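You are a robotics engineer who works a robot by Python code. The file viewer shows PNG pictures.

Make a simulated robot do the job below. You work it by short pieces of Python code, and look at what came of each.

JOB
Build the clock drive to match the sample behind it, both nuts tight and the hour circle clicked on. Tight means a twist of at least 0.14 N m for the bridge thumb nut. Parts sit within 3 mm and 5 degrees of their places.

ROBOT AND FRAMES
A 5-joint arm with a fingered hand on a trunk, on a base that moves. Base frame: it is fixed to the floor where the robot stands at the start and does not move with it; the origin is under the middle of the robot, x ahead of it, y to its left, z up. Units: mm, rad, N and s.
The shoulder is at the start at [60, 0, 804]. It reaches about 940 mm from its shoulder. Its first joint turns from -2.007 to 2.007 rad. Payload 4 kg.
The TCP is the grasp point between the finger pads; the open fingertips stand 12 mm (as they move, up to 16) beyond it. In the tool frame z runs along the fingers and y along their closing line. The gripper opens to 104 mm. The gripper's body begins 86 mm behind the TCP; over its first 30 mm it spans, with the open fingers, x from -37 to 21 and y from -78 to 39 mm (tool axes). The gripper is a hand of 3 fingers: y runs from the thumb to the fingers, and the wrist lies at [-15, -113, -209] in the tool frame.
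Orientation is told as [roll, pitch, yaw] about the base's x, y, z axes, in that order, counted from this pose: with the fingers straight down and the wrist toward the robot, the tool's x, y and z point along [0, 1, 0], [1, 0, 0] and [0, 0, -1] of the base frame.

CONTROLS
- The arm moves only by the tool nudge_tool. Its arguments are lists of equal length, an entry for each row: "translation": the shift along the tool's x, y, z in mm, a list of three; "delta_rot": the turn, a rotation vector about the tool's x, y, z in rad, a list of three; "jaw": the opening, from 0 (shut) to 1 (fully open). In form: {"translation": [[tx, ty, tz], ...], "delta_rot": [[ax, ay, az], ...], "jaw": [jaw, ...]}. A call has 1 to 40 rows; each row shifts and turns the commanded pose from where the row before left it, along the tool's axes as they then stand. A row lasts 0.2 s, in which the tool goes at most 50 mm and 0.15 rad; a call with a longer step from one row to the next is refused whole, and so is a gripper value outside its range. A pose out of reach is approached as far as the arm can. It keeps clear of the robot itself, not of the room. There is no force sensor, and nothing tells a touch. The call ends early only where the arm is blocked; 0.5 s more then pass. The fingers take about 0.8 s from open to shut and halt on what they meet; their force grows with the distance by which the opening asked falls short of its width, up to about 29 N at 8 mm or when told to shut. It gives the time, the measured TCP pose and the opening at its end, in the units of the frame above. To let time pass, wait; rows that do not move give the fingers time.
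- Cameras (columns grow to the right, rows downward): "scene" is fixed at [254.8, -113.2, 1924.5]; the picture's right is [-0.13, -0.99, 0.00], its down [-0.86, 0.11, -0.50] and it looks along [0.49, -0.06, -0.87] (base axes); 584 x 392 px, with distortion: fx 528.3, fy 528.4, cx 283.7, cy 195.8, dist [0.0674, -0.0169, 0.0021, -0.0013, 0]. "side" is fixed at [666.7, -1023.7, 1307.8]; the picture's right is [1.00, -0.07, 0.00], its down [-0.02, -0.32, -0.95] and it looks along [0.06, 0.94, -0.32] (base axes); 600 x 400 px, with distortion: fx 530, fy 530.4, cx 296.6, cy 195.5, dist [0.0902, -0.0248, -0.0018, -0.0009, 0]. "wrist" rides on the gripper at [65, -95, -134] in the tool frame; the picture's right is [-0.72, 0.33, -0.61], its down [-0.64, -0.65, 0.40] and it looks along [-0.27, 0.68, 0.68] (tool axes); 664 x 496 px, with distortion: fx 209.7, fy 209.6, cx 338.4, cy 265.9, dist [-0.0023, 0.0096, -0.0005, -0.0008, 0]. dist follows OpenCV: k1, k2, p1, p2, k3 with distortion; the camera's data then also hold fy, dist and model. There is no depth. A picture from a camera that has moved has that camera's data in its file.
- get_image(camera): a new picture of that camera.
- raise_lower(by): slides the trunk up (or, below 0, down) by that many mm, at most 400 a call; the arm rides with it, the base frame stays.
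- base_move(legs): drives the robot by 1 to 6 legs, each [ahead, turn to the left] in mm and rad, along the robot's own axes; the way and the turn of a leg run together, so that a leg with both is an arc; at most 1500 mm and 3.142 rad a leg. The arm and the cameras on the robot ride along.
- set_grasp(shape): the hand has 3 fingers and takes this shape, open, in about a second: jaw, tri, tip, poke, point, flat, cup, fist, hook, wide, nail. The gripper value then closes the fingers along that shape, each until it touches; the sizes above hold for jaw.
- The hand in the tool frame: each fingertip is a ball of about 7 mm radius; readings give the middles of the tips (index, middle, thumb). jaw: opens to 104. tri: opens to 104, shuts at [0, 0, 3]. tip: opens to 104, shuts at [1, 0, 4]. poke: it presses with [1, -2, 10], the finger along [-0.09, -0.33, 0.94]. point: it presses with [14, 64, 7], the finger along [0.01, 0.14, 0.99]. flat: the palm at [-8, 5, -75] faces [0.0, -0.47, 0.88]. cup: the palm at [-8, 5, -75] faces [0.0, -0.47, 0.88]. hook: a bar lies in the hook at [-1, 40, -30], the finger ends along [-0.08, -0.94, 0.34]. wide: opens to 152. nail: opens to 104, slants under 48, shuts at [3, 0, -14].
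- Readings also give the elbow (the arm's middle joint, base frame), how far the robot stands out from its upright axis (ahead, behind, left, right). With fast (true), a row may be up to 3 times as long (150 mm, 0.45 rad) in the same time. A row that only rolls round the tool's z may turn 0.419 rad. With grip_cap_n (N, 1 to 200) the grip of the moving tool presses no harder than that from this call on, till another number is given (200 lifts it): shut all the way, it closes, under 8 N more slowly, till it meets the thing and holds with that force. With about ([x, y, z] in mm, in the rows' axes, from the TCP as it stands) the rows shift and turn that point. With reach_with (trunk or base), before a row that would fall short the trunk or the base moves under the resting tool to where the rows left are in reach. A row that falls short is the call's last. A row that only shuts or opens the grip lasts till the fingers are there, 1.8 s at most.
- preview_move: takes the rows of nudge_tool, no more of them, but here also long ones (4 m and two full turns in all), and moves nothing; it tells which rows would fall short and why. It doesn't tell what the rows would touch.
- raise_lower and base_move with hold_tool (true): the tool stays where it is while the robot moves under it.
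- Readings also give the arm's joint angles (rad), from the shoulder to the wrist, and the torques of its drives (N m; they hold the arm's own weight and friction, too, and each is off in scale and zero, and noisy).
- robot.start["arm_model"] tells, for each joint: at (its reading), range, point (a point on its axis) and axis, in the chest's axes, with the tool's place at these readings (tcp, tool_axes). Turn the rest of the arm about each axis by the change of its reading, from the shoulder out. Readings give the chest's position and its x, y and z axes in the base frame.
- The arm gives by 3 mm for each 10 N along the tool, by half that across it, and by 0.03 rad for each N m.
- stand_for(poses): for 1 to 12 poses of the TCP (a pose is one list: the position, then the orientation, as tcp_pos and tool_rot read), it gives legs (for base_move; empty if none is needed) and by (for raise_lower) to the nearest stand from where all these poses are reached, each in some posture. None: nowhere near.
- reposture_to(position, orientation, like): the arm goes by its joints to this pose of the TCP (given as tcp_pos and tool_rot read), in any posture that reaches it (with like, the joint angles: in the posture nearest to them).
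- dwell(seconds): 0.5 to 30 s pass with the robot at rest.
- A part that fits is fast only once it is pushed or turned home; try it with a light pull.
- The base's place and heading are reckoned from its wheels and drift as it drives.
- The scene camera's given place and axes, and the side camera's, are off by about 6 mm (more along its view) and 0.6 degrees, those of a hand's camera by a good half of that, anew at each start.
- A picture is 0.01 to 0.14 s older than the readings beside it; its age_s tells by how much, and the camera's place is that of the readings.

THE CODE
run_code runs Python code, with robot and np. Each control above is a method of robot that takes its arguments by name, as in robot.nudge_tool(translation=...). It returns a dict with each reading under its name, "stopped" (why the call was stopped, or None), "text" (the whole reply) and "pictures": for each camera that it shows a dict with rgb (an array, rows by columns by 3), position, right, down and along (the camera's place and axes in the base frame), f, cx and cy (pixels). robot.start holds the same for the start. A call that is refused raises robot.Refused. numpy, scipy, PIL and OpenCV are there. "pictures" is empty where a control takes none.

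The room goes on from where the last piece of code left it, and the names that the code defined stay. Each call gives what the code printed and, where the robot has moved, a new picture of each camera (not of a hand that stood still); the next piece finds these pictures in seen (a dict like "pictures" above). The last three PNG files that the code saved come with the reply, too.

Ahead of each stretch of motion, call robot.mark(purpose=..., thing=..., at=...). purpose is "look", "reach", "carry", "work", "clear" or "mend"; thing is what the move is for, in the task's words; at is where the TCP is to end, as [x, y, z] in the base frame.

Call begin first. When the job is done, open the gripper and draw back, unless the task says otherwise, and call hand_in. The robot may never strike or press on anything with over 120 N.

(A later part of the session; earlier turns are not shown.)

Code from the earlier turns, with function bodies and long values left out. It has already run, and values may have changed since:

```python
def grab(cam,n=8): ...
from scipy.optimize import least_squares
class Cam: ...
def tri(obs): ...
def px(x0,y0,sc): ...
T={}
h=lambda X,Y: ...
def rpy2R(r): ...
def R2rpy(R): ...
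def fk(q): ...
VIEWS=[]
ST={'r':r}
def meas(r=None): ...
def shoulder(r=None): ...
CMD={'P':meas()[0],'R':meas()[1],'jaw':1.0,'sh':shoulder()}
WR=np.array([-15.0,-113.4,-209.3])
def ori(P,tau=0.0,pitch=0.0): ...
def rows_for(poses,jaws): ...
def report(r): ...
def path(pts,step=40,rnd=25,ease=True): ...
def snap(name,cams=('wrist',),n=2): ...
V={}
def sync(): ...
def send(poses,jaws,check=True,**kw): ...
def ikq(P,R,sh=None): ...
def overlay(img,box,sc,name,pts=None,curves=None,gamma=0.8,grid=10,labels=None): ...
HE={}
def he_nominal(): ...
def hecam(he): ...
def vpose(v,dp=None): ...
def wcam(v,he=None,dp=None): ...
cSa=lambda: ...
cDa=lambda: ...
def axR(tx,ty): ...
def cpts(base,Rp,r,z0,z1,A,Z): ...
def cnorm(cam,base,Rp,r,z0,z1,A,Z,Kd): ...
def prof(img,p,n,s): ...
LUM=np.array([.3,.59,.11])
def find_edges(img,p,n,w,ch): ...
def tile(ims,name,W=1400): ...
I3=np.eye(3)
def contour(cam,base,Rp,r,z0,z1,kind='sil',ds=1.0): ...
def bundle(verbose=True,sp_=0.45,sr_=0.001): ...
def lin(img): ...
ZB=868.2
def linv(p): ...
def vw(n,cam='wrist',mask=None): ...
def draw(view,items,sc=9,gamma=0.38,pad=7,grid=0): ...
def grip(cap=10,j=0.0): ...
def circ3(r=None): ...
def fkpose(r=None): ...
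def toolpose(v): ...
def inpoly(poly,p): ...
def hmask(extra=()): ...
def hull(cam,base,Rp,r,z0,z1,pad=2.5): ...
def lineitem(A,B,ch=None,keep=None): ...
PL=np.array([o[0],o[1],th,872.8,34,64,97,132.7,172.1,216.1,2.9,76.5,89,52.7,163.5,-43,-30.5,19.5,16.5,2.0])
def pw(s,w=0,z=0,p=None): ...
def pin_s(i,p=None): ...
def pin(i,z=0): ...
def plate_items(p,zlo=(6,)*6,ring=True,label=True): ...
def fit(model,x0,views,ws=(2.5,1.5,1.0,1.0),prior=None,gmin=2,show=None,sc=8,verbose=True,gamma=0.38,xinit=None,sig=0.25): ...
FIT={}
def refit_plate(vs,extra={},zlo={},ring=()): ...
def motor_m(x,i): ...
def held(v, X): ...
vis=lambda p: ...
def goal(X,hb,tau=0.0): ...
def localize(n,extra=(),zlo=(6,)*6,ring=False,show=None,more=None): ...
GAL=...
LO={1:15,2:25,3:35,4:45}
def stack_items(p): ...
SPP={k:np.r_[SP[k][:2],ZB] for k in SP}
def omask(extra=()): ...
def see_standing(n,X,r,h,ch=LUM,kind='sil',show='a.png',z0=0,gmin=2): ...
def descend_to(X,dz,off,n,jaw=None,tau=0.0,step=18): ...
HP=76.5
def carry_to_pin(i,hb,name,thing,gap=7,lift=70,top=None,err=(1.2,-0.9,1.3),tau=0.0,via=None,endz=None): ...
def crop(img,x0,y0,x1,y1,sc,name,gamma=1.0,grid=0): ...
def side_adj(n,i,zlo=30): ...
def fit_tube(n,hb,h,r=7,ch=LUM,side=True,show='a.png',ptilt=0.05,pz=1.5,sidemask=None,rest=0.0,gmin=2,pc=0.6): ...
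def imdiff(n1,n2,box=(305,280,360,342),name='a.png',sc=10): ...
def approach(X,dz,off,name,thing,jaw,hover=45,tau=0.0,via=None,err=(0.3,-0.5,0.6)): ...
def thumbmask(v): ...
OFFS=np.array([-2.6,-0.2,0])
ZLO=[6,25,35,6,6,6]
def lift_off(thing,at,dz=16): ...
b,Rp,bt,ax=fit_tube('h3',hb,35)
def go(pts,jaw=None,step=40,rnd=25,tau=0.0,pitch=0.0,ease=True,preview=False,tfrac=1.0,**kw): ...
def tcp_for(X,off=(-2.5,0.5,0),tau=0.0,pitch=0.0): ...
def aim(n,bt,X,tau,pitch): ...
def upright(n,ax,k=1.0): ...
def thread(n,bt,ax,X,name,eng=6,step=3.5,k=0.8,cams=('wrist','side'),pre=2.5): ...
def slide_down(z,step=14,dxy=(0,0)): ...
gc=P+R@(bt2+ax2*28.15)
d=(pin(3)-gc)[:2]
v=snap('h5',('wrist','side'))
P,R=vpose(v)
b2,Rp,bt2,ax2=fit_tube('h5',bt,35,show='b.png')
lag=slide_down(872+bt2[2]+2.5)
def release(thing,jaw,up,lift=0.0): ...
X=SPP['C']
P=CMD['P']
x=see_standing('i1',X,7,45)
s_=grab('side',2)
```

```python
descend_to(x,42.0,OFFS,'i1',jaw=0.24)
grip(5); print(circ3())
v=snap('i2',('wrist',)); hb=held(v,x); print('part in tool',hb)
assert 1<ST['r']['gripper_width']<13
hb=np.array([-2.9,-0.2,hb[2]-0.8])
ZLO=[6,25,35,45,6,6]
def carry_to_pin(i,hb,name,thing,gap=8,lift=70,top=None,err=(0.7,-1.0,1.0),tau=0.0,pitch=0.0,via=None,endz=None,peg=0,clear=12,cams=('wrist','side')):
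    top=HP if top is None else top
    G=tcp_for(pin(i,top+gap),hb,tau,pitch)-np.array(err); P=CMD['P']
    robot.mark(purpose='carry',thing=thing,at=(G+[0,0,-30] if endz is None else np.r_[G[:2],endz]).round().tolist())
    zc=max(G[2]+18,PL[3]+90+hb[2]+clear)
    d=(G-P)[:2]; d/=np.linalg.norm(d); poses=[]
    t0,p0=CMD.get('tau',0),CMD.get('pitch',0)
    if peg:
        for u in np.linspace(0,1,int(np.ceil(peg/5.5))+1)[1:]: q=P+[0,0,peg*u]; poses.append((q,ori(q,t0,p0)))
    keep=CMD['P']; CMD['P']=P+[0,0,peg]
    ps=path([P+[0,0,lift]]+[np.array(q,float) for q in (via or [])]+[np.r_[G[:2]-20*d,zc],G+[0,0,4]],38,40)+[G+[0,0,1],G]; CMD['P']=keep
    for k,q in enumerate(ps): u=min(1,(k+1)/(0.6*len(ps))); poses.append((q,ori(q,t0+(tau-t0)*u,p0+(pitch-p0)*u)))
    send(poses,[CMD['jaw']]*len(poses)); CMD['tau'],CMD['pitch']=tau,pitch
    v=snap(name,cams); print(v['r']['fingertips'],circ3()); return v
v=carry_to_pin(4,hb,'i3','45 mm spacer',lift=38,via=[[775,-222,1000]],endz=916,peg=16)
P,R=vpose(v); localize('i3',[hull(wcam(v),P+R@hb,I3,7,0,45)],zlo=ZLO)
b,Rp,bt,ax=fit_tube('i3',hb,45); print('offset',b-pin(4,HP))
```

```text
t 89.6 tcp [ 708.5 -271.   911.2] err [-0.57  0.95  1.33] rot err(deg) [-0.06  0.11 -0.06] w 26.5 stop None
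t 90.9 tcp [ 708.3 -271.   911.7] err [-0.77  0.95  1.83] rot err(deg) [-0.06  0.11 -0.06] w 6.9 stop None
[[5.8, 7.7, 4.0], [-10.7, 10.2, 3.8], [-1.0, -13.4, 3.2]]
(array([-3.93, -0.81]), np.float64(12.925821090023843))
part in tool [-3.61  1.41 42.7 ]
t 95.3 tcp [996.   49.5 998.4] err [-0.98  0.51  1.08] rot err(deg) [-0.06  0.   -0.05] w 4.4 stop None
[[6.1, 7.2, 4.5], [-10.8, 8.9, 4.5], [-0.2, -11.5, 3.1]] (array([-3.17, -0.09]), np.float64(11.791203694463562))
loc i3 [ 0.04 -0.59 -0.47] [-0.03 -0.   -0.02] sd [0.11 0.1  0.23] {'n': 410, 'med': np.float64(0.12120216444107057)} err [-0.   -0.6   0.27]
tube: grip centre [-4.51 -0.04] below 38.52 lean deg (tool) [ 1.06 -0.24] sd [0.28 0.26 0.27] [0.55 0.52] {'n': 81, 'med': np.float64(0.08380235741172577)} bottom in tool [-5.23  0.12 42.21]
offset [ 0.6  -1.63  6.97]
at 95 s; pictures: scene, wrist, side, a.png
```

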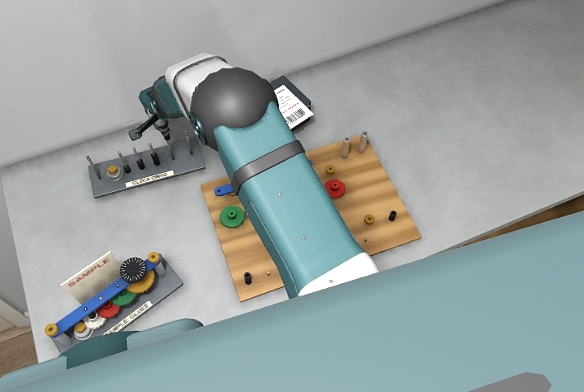

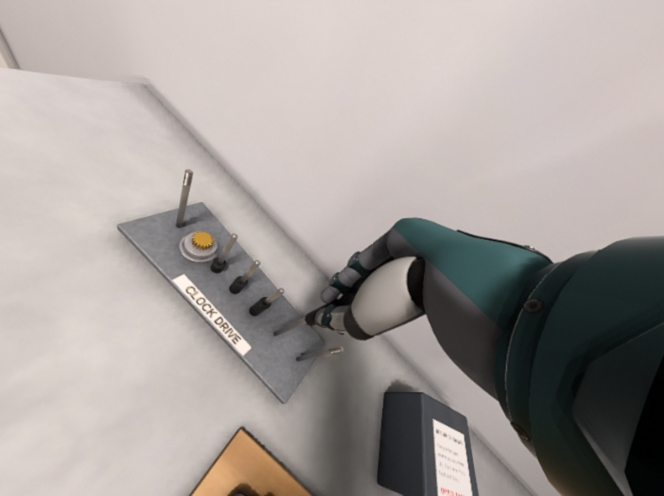

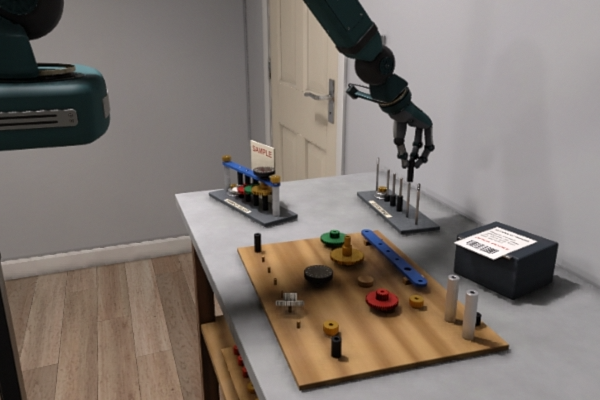

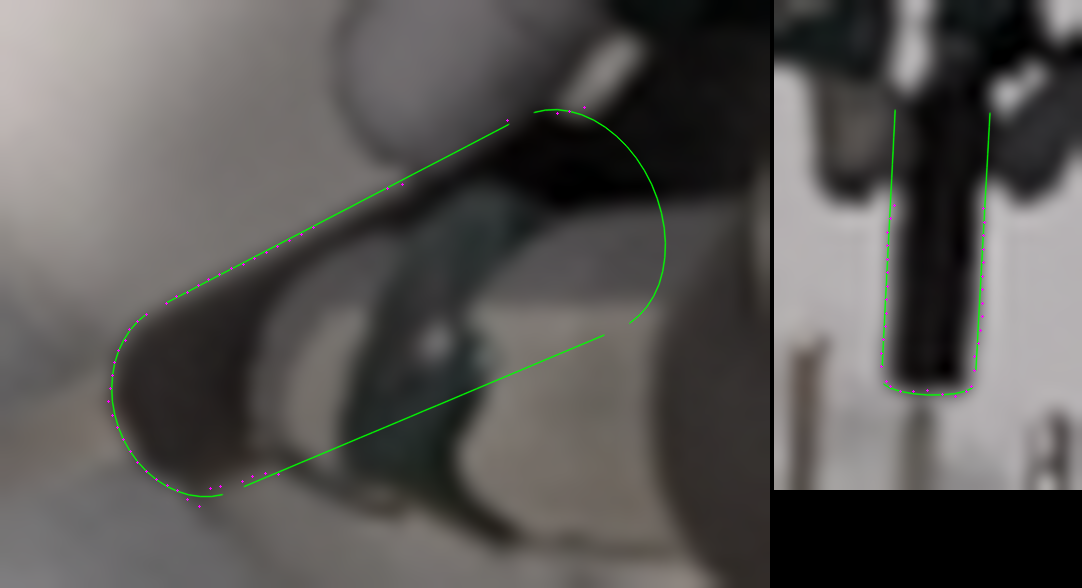

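```python
def thread_tube(n,bt,ax,i,h,name,top=None,r=7,ch=LUM,eng=7,**kw):
    top=HP if top is None else top
    v=thread(n,bt,ax,pin(i,top),name,eng=eng)
    P,R=vpose(v); localize(name,[hull(wcam(v),P+R@bt,I3,r,0,h)]+OCC(v),zlo=ZLO)
    b2,Rp,bt2,ax2=fit_tube(name,bt,h,r=r,ch=ch,show='b.png',**kw); off=b2-pin(i,top)
    P,R=vpose(v); gc=P+R@(bt2+ax2*(bt2[2]-3.7)); d=(pin(i)-gc)[:2]
    print('offset',off,'lean world',np.degrees(Rp[:2,2]),'grip off',d,'slip',bt[2]-bt2[2])
    ok=off[2]<-3.5 and np.linalg.norm(off[:2])<1.3 and bt[2]-bt2[2]<2
    return ok,d,bt2
OCC=lambda v:[]
ok,d,bt2=thread_tube('i3',bt,ax,4,45,'i4')
if ok:
    go([CMD['P']+[0.7*d[0],0.7*d[1],-6]],step=3,ease=False,tau='keep',quiet=True)
    lag=slide_down(872+bt2[2]+2); print('lag',lag)
```

```text
t 96.8 tcp [997.9  50.5 984.2] err [0.98 0.38 0.77] rot err(deg) [-0.27 -0.04  0.01] w 4.4 stop None
loc i4 [ 0.11 -0.57 -0.03] [-0.02 -0.02 -0.  ] sd [0.11 0.09 0.22] {'n': 430, 'med': np.float64(0.11890479179809293)} err [0.48 0.07 0.91]
tube: grip centre [-4.5  -0.04] below 38.86 lean deg (tool) [1.98 0.71] sd [0.3  0.33 0.27] [0.6  0.65] {'n': 80, 'med': np.float64(0.08581394984981226)} bottom in tool [-5.85 -0.53 42.54]
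offset [ 0.23 -0.1  -6.7 ] lean world [0.24 1.34] grip off [-0.39 -0.81] slip -0.3251789592428622
t 99.5 tcp [996.7  50.1 913.5] err [0.06 0.55 3.87] rot err(deg) [-0.33 -0.1  -0.02] w 5.4 stop None
lag -3.03668383888305
at 99 s; pictures: scene, wrist, side, b.png
```

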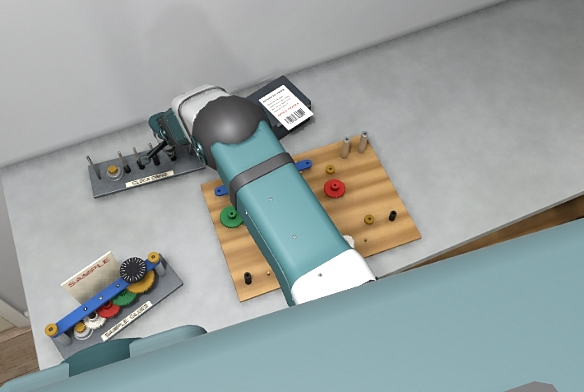

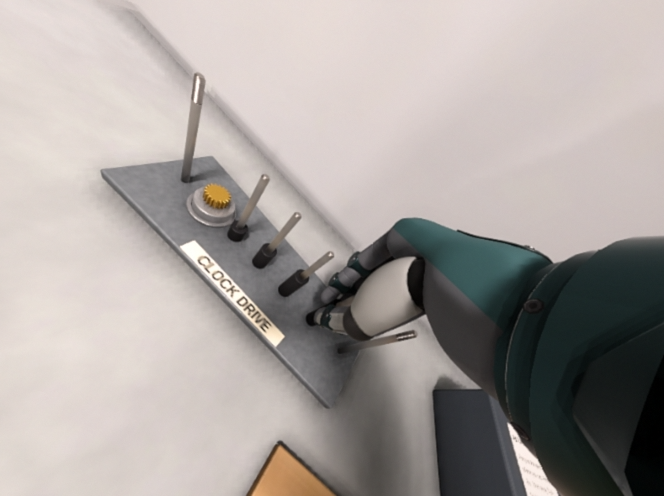

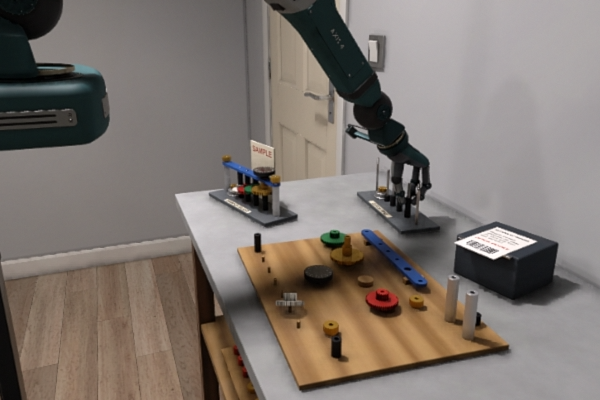

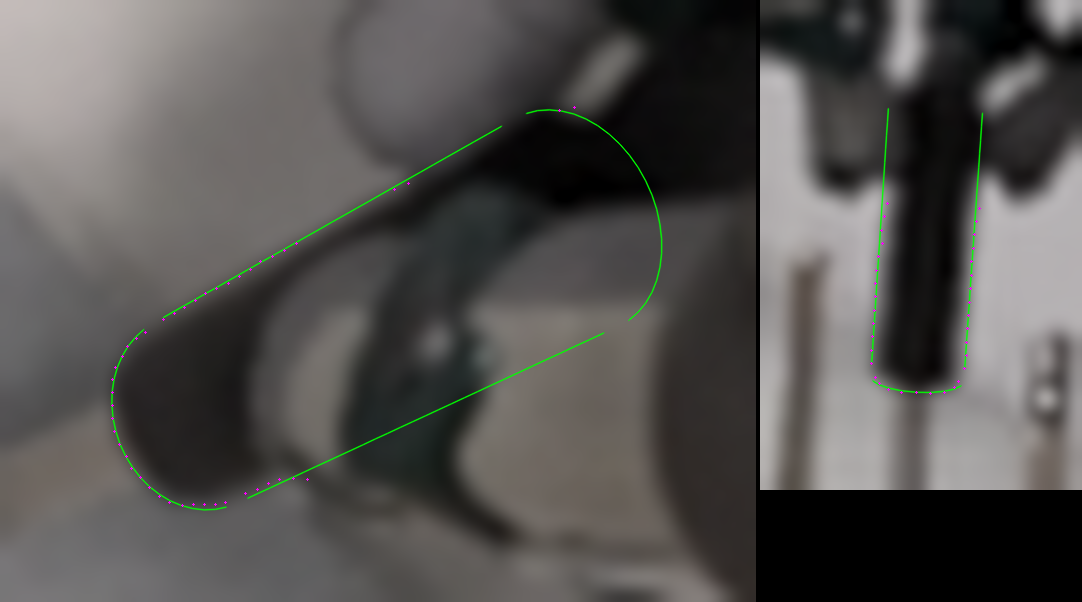

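```python
def snap(name,cams=('wrist',),n=2):
    v={'name':name,'r':ST['r'],'cmd':(CMD['P'].copy(),CMD['R'].copy())}; v['P'],v['R']=meas()
    for c in cams: v[c]=grab(c,n)
    VIEWS.append(v); V[name]=v; return v
def slide_down(z,step=14,dxy=(0,0)):
    e=vpose(VIEWS[-1])[0]-VIEWS[-1]['cmd'][0]; P=CMD['P'].copy(); P[2]=z-e[2]; P[:2]+=dxy
    r=go([P],step=step,tau='keep'); return meas()[0][2]-z
snap('i5',('wrist','side','scene'))
release('45 mm spacer',0.26,90,lift=3)
crop(V['i5']['side']['avg'],268,282,312,325,20,'a.png',0.6,5)
X=T['white'].copy(); print(X)
tile([crop(V['h1']['wrist']['avg'],215,290,290,355,10,None,1.2,10),crop(V['b1']['wrist']['avg'],98,262,148,300,12,None,1.2,10),crop(V['b3']['wrist']['avg'],198,368,250,420,10,None,1.2,10)],'b.png')
```

```text
[ 718.05 -306.6   893.43]
at 101 s; pictures: scene, wrist, side, a.png, b.png
```

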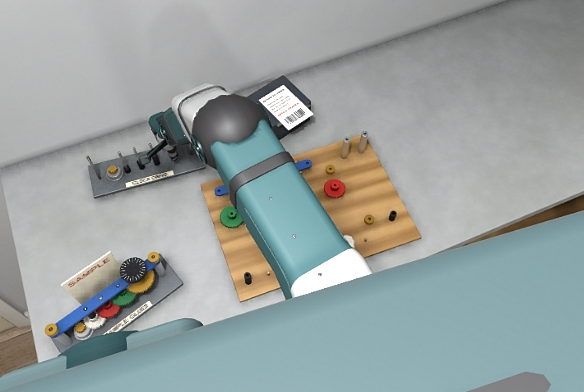

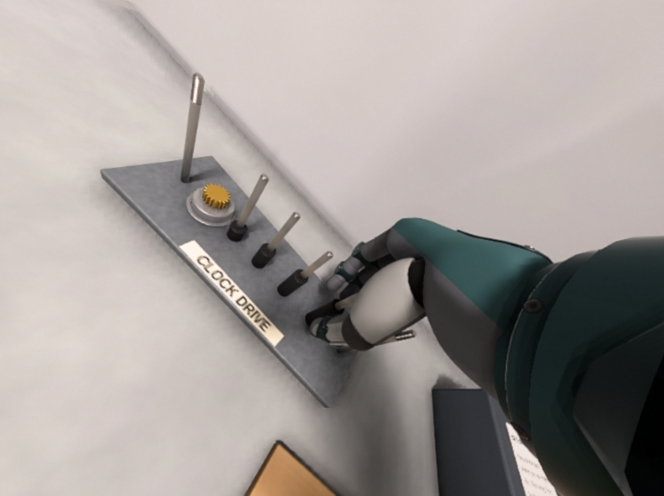

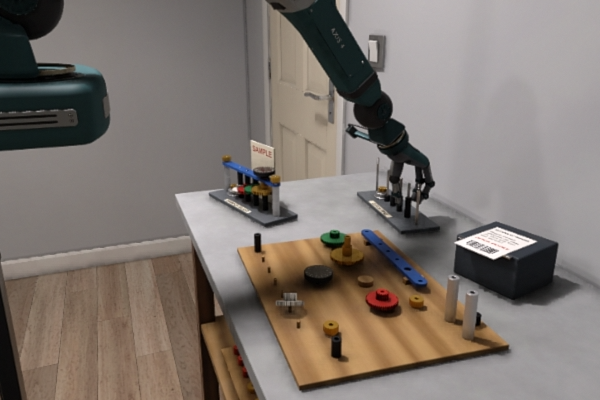

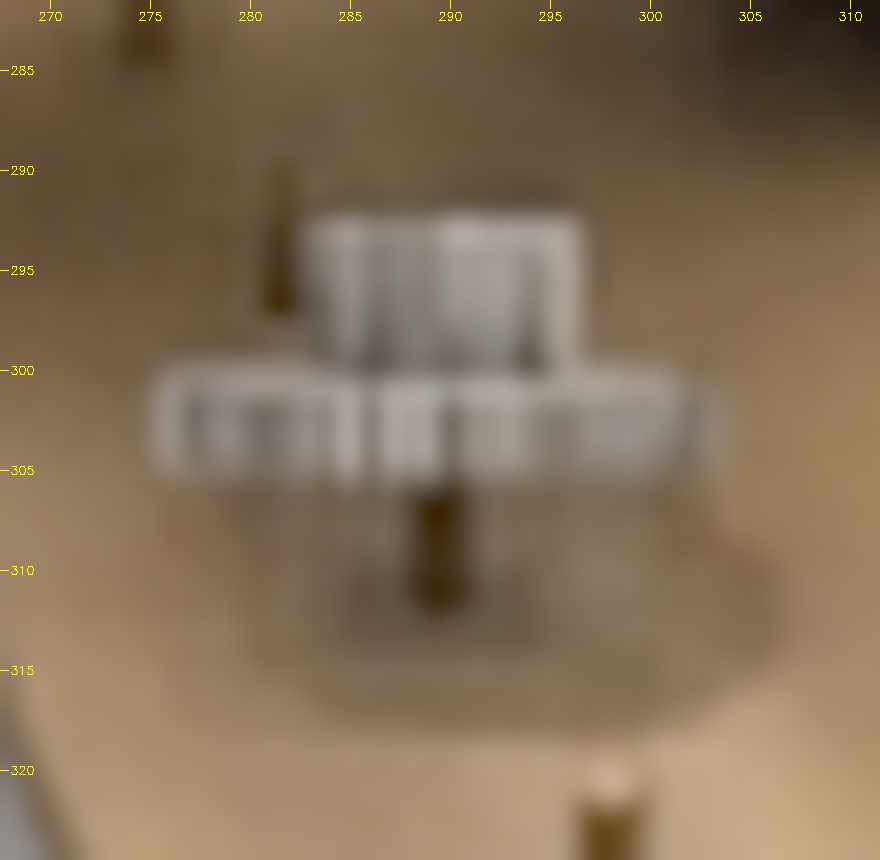

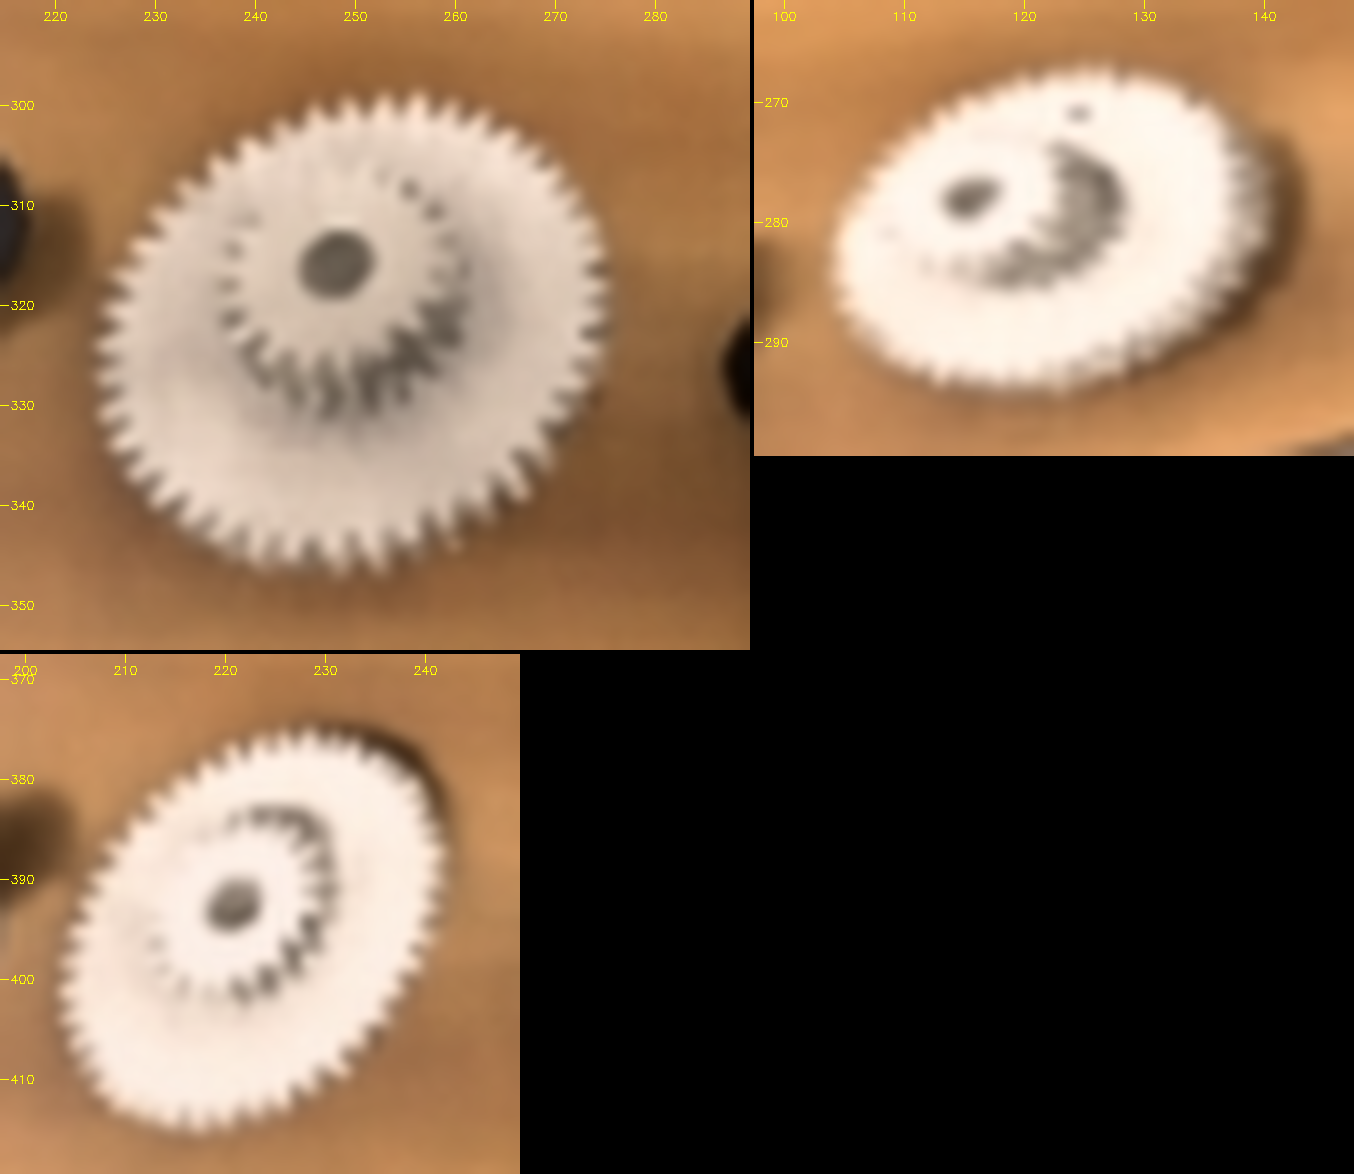

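```python
WB=np.array([0,0,-1.])
def wheel_items(x,r,ch,bore=True,rim='top',bch=LUM,h=20):
    Rp=axR(x[3],x[4]); b=x[:3]-Rp@[0,0,h]      # x[:3] is the pinion top centre
    return [(b,Rp,r,0,8,rim,ch)]+([(b,Rp,3.3,0,h,'top',bch)] if bore else [])
GAL.clear()
V['h1']['dp']=np.r_[-(0.26),0.59,0,0,0,0]
views=[vw('h1'),vw('b1'),vw('b3'),vw('scene')]
x,sd=fit(lambda x,i:wheel_items(x,x[5],WB,rim='topfar+botnear',bore=i<3),[718,-306.6,893.4,0,0.52,21],views,ws=(2.5,1.5,1.2,1.2),prior=[1,1,1,0.1,0.1,1],gmin=5,show=True,sc=8)
WHT=x; Rp=axR(x[3],x[4]); b=x[:3]-Rp@[0,0,20]; print('axis',Rp[:,2],'bottom centre',b,'lowest',b[2]-19.75*np.hypot(*Rp[:2,2]))
GAL.append(draw(vw('i5','side'),[(b,Rp,22,0,8,'top+bot+sides'),(b,Rp,10,8,20,'top+sides')],sc=10))
tile(GAL,'a.png')
ax=Rp[:,2]
def solve_tilt(X,off,ax):
    f=lambda t:(ori(tcp_for(X,off,*t),*t)[:,2]+ax)
    return least_squares(f,[0,0]).x
off=np.array([-2.5,0,21.5]); tau,pitch=solve_tilt(b,off,ax); G=tcp_for(b,off,tau,pitch); R=ori(G,tau,pitch)
print(np.degrees([tau,pitch]),G,np.degrees(R2rpy(R)),ikq(G,R),ikq(G+45*ax,R)); print('y axis',R[:,1],'cam',G+R@HE['C0'],'wrist',G+R@WR)
print([G+R@np.array(t) for t in [(6,24,13),(-11,24,13),(0,-24,13)]])
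```

```text
fit [718.765, -306.511, 892.993, 0.037, 0.478, 20.225] sd [0.128, 0.114, 0.309, 0.007, 0.007, 0.057] n 286 med 0.28
axis [0.04 0.46 0.89] bottom centre [ 718.04 -315.71  875.25] lowest 866.1361701390658
[-21.78  17.18] [ 717.36 -304.    893.44] [-21.78  17.18  31.99] (np.float64(0.988678480565619), np.float64(2.3293915920387978), np.float64(343.80133891940767)) (np.float64(0.8491354018246631), np.float64(2.4014714655196245), np.float64(321.71341756129067))
y axis [ 0.81  0.51 -0.3 ] cam [ 607.15 -242.85 1017.54] wrist [ 641.79 -276.05 1117.93]
[array([ 732.83, -293.45,  872.69]), array([ 742.77, -305.86,  878.72]), array([ 697.44, -322.12,  888.99])]
at 101 s; pictures: a.png
```

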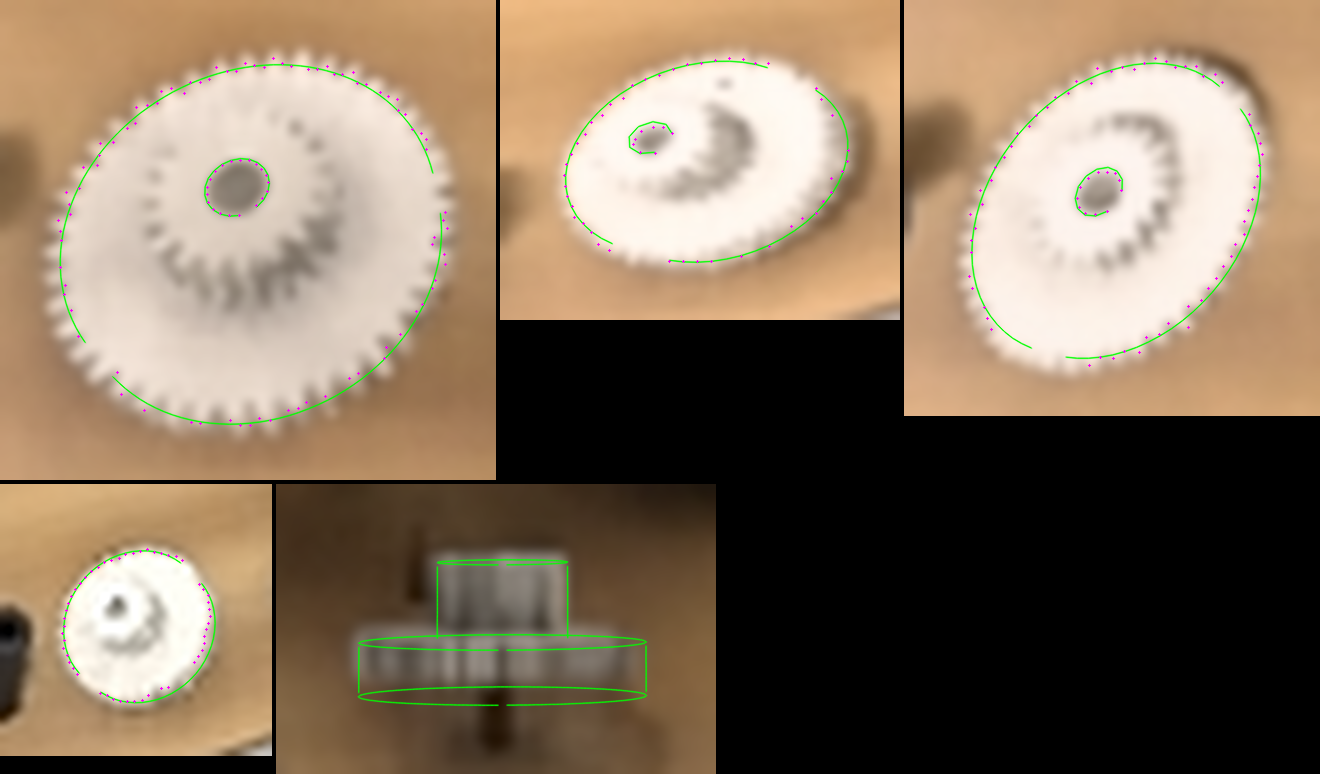

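```python
GAL.clear()
views=[vw('h1'),vw('b1'),vw('b3'),vw('scene'),vw('i5','side')]
def m(x,i):
    if i<4: return wheel_items(x,x[5],WB,rim='topfar+botnear',bore=i<3)
    Rp=axR(x[3],x[4]); b=x[:3]-Rp@[0,0,20]; return [(b,Rp,21.3,0,8,'botnear+sides',WB),(b,Rp,9.4,9,20,'topfar+sides',WB)]
x,sd=fit(m,WHT+[0,0,1.5,0,0,0],views,ws=(1.5,1.2,1.2),prior=[1,1,1,0.1,0.1,1],gmin=2.5,show=True,sc=8)
tile(GAL,'a.png')
WHT=x; Rp=axR(x[3],x[4]); b=x[:3]-Rp@[0,0,20]; ax=Rp[:,2]; print('axis',ax,'bottom centre',b,'lowest',b[2]-19.75*np.hypot(*Rp[:2,2]))
off=np.array([-2.5,0,21.5]); tau,pitch=solve_tilt(b,off,ax); G=tcp_for(b,off,tau,pitch); print(np.degrees([tau,pitch]),G)
robot.mark(purpose='reach',thing='white wheel',at=G.round().tolist())
P=CMD['P']; H=G+42*ax
ps=path([P+[0,0,80],H+[60,80,50],H],38,60); poses=[]; t0,p0=CMD['tau'],CMD['pitch']
k0=3
for k,q in enumerate(ps):
    u=np.clip((k+1-k0)/(len(ps)-k0-2),0,1); u=u*u*(3-2*u); poses.append((q,ori(q,t0+(tau-t0)*u,p0+(pitch-p0)*u)))
rows=rows_for(poses,[0.3]*len(poses)); print(np.linalg.norm(rows['delta_rot'],axis=1).max(),robot.preview_move(**rows)['text'])
```

```text
fit [718.683, -306.315, 893.985, 0.046, 0.483, 20.129] sd [0.112, 0.111, 0.136, 0.007, 0.007, 0.051] n 339 med 0.32
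axis [0.04 0.46 0.88] bottom centre [ 717.79 -315.6   876.29] lowest 867.0807638181316
[-21.44  18.14] [ 717.25 -303.82  894.44]
0.10409341295751186 every row is in reach
fingertips at the last pose, as now bent (base frame): [[732.0, -270.0, 919.0], [743.0, -281.0, 926.0], [703.0, -298.0, 935.0]]
at 101 s; pictures: scene, wrist, side, a.png
```

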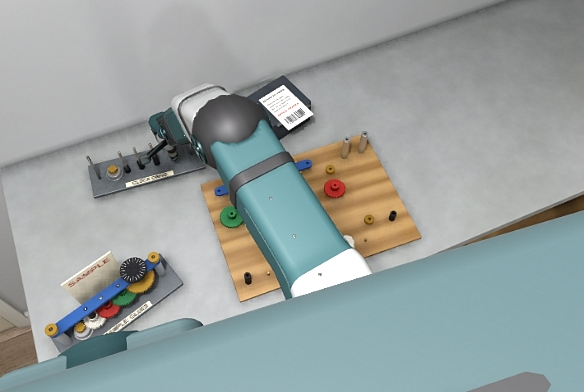

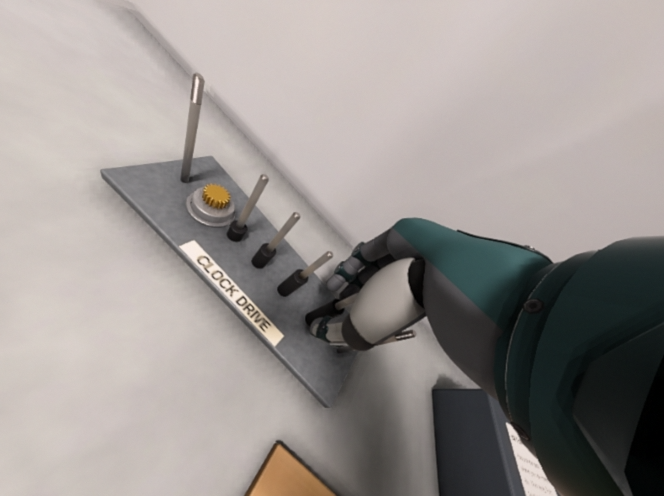

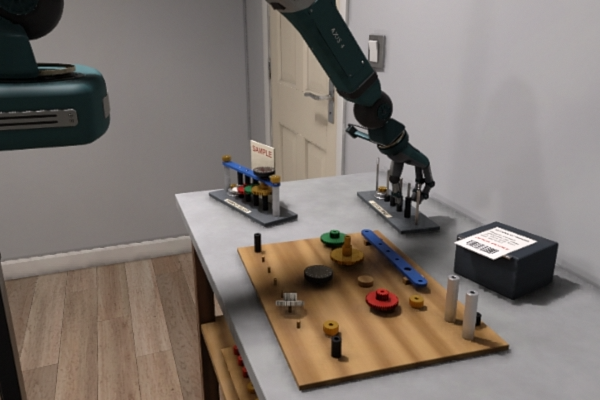

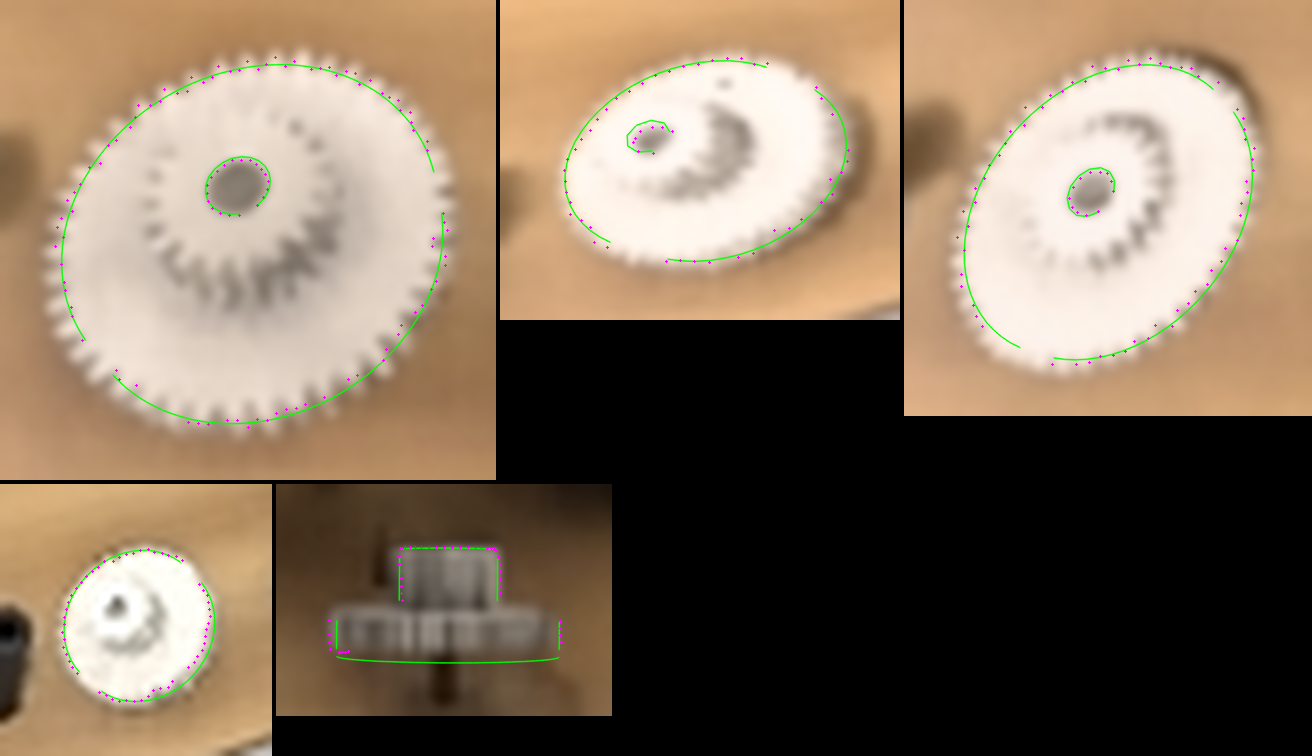

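```python
WHT=np.array([718.7,-306.2,894.2,0.035,0.515,20.3]); Rp=axR(*WHT[3:5]); b=WHT[:3]-Rp@[0,0,20]; ax=Rp[:,2]
tau,pitch=solve_tilt(b,off,ax); G=tcp_for(b,off,tau,pitch); H=G+42*ax-[0.3,-0.3,0.8]
ps=path([P+[0,0,80],H+[60,80,50],H],38,60); poses=[]
for k,q in enumerate(ps):
    u=np.clip((k+1-k0)/(len(ps)-k0-2),0,1); u=u*u*(3-2*u); poses.append((q,ori(q,t0+(tau-t0)*u,p0+(pitch-p0)*u)))
send(poses,list(np.linspace(0.27,0.3,len(poses)))); CMD['tau'],CMD['pitch']=tau,pitch
v=snap('w1',('wrist','side')); print(v['r']['joint angles'])
x,sd=fit(lambda x,i:wheel_items(x,x[5],WB,rim='topfar+botnear'),WHT,[vw('w1',mask=omask())],ws=(2,1.2,1.2),prior=[1,1,0.5,0.02,0.02,0.3],gmin=3,show='a.png',sc=12)
tile([draw(vw('w1','side'),[(pin(i),I3,7,0,LO[i],'sil+topnear') for i in (1,2,3,4)],sc=9,pad=15,gamma=0.3),crop(v['side']['avg'],262,245,325,325,9,None,0.6,10)],'b.png')
```

```text
t 104.2 tcp [ 718.  -281.8  931. ] err [-0.2   1.02  0.64] rot err(deg) [-0.26 -0.21 -0.01] w 31.0 stop None
[0.354, 0.852, 0.0, 2.388, 0.0, -0.545, -0.955]
fit [719.425, -306.599, 894.486, 0.047, 0.492, 20.81] sd [0.365, 0.332, 0.459, 0.014, 0.015, 0.111] n 78 med 0.33
at 104 s; pictures: scene, wrist, side, a.png, b.png
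```

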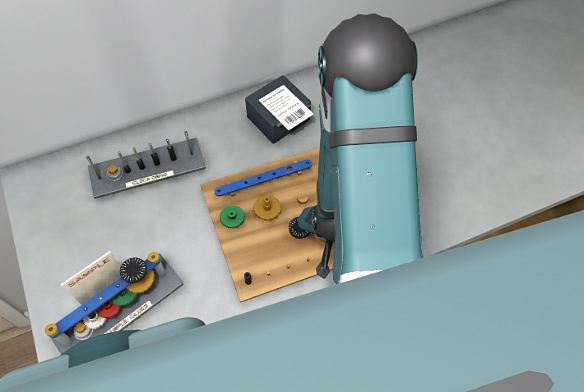

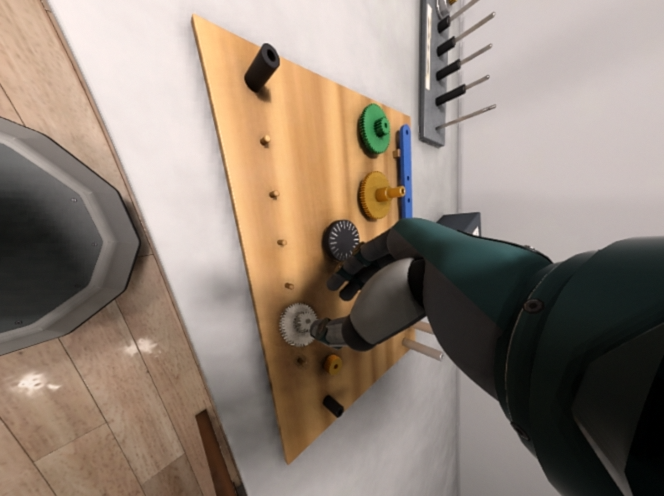

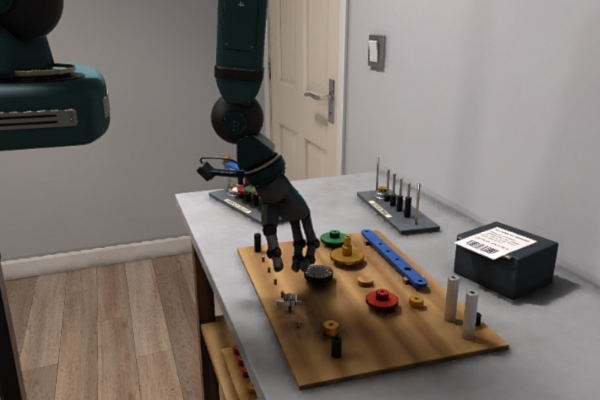

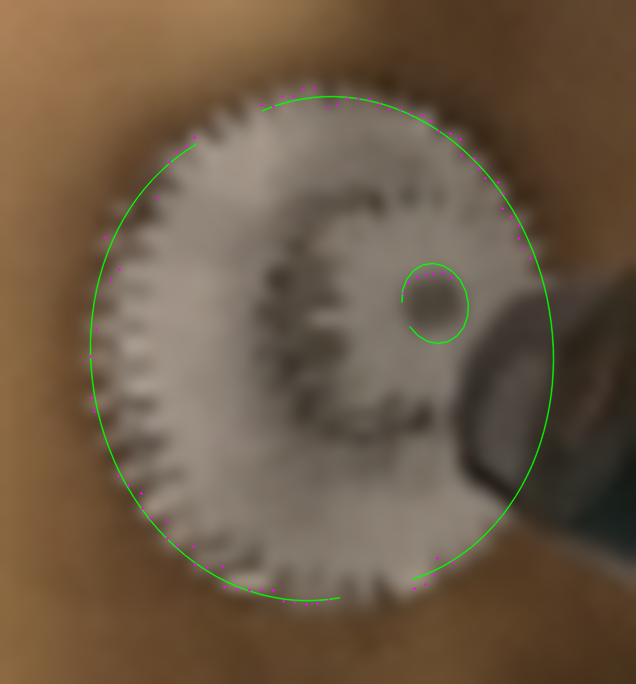

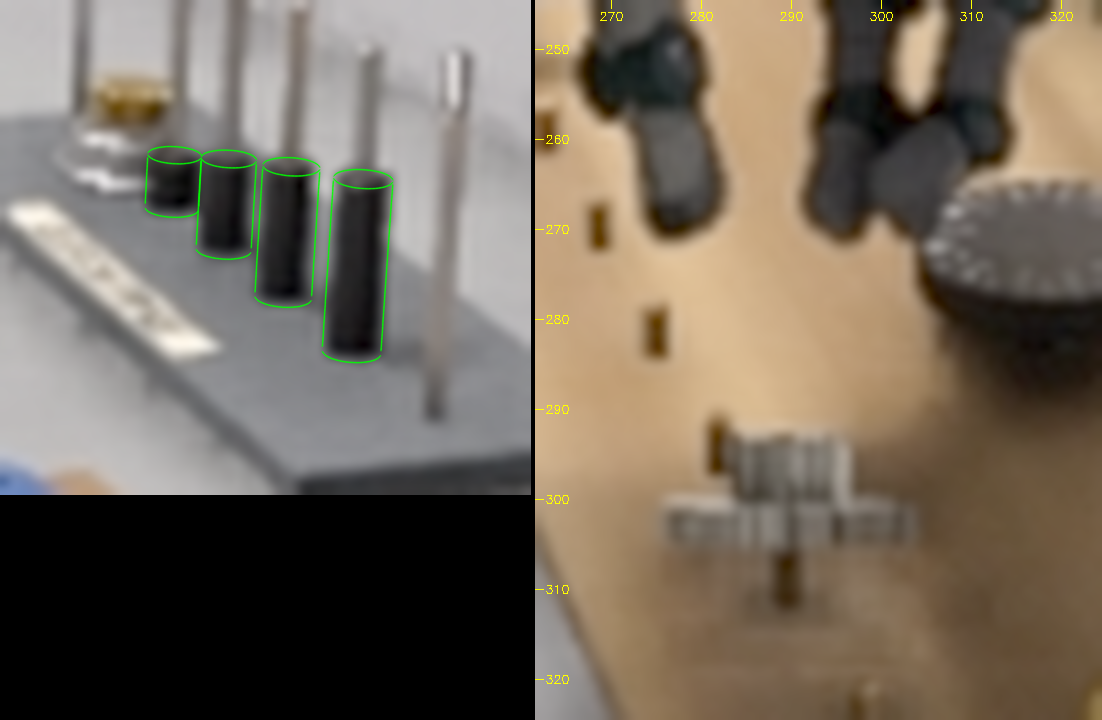

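```python
top=np.array([719.2,-306.3,894.3]); off=np.array([-2.6,0,0.4])
G=aim('w1',off,top,tau,pitch)
go([G+10*ax,G],step=13,rnd=4,tau=tau,pitch=pitch,jaw=0.27)
v=snap('w2',('wrist','side'))
grip(7); print(circ3())
v=snap('w3',('wrist','side'))
tile([crop(V[n]['side']['avg'],268,272,318,318,10,None,0.5,10) for n in ('w2','w3')]+[crop(V[n]['wrist']['avg'],295,272,360,345,8,None,0.55,10) for n in ('w2','w3')],'a.png',W=1100)
```

```text
t 105.7 tcp [ 718.7 -306.   893.6] err [1.05 0.48 0.34] rot err(deg) [-0.01 -0.06  0.  ] w 29.5 stop None
t 106.4 tcp [ 718.7 -306.   893.8] err [1.05 0.48 0.54] rot err(deg) [-0.15 -0.22 -0.06] w 18.0 stop None
[[6.0, 15.0, 4.3], [-9.9, 16.1, 4.0], [-0.2, -16.1, 3.6]]
(array([-2.98,  0.62]), np.float64(16.95270027007542))
at 107 s; pictures: scene, wrist, side, a.png
```

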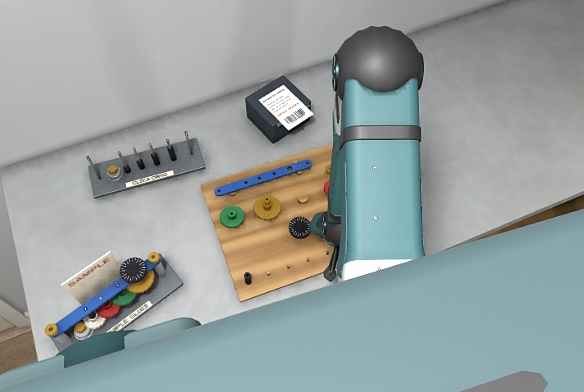

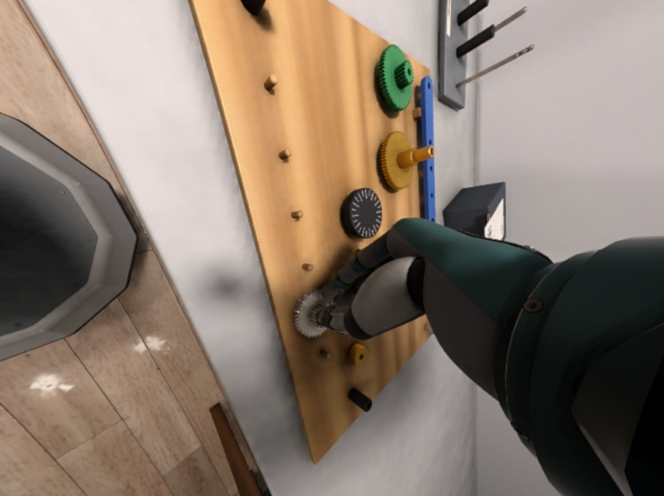

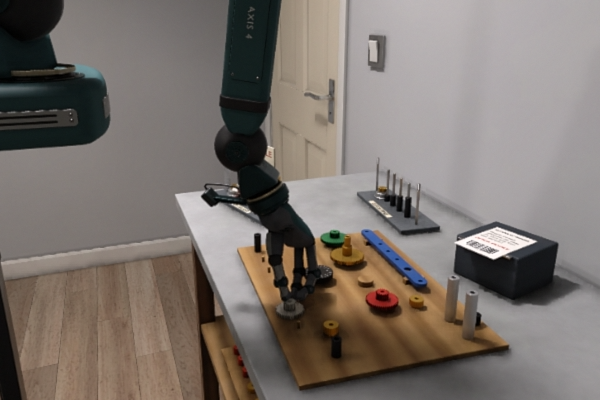

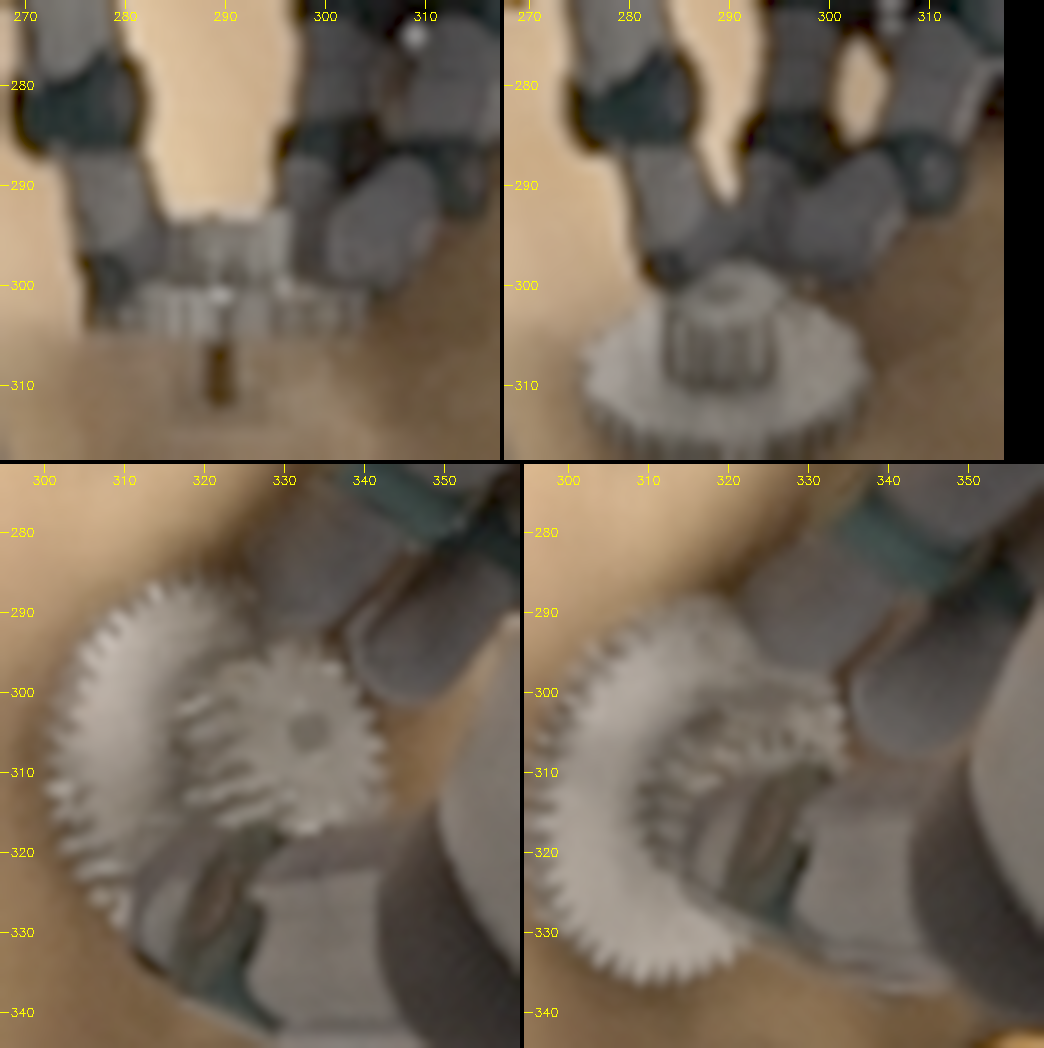

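```python
v=snap('w4',('wrist','side','scene'))
GAL.clear()
def m(x,i):
    b=np.r_[x[:2],x[2]]; Rp=axR(x[3],x[4])
    if i==0: return [(b,Rp,20.8,0,8,'topfar+botnear',WB)]
    return [(b,Rp,21,0,8,'topfar+botnear+sides',WB)]
x,sd=fit(m,[717.4,-317.5,ZB,0,0],[vw('w4',mask=lambda p:(p[:,0]<318)),vw('w4','side',mask=lambda p:p[:,1]>303)],ws=(3,2,1.2),prior=[2,2,1,0.05,0.05],gmin=2,show=True,sc=10)
GAL.append(draw(vw('w4','side'),[(np.r_[x[:2],ZB],I3,22,0,8,'top+botnear'),(np.r_[x[:2],ZB],I3,10,8,20,'top+sides')],sc=12,pad=14))
tile(GAL,'a.png'); XW=np.r_[x[:2],ZB]
print(SPP['C']+(SPP['D']-SPP['C'])/2)
```

```text
fit [717.632, -319.271, 867.236, 0.166, -0.158] sd [0.269, 0.224, 0.393, 0.018, 0.011] n 77 med 0.33
[ 717.47 -317.52  868.2 ]
at 107 s; pictures: a.png
```

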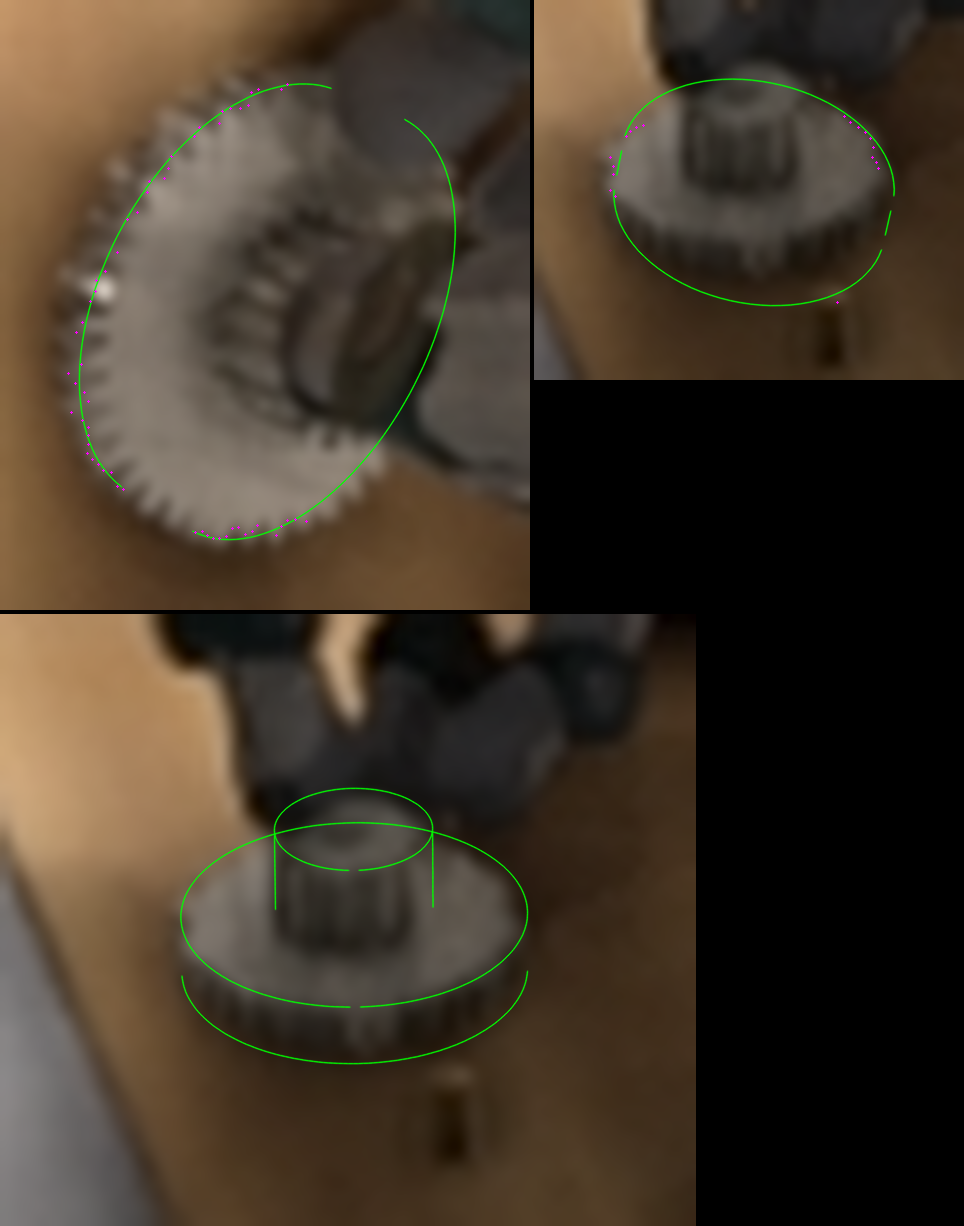

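```python
XW=np.array([717.2,-317.2,ZB]); OFFP=np.array([-2.6,0.0,0]); G=tcp_for(XW+[0,0,20.4],OFFP)
robot.mark(purpose='mend',thing='white wheel',at=G.round().tolist())
P=CMD['P']; ps=path([P+[0,3,22],G+[0,0,40]],7,12,ease=False); n=len(ps); poses=[]; jw=[]
for k,q in enumerate(ps):
    u=np.clip(k/(n-1),0,1); poses.append((q,ori(q,tau*(1-u),pitch*(1-u)))); jw.append(0.3*np.clip((k-1)/(n-3),0,1))
print(n,np.linalg.norm(rows_for(poses,jw)['delta_rot'],axis=1).max())
send(poses,jw); CMD['tau']=CMD['pitch']=0.0
v=snap('w5',('wrist','side'))
def see_wheel(n,X,r,ch,h=20,show='a.png',gmin=2):
    bm=lambda p:np.ones(len(p),bool)
    def m(x,i): return [(x[:3],I3,x[3],0,8,'topfar+botnear',ch,lambda p,*a:omask()(p)),(x[:3],I3,2.9,0,h,'top',LUM)]
    x,sd=fit(m,np.r_[X,r],[vw(n)],ws=(2.5,1.5,1.2),prior=[2,2,0.35,0.6],show=show,sc=10,verbose=False,gmin=gmin)
    print('seen',x,'vs known',x[:3]-X,'sd',sd,FIT); return x[:3]
x=see_wheel('w5',XW,20.8,WB)
```

```text
6 0.2529906946860032
Traceback (most recent call last):
  File "code60", line 8, in <module>
    send(poses,jw); CMD['tau']=CMD['pitch']=0.0
    ~~~~^^^^^^^^^^
  File "code10", line 18, in send
    r=_send(poses,jaws,**kw)
  File "code9", line 30, in send
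    r=robot.nudge_tool(**rows_for(poses,jaws),**kw)
Refused: row 2 steps farther than a row can; nothing moved
at 107 s; pictures: scene, wrist, side
```

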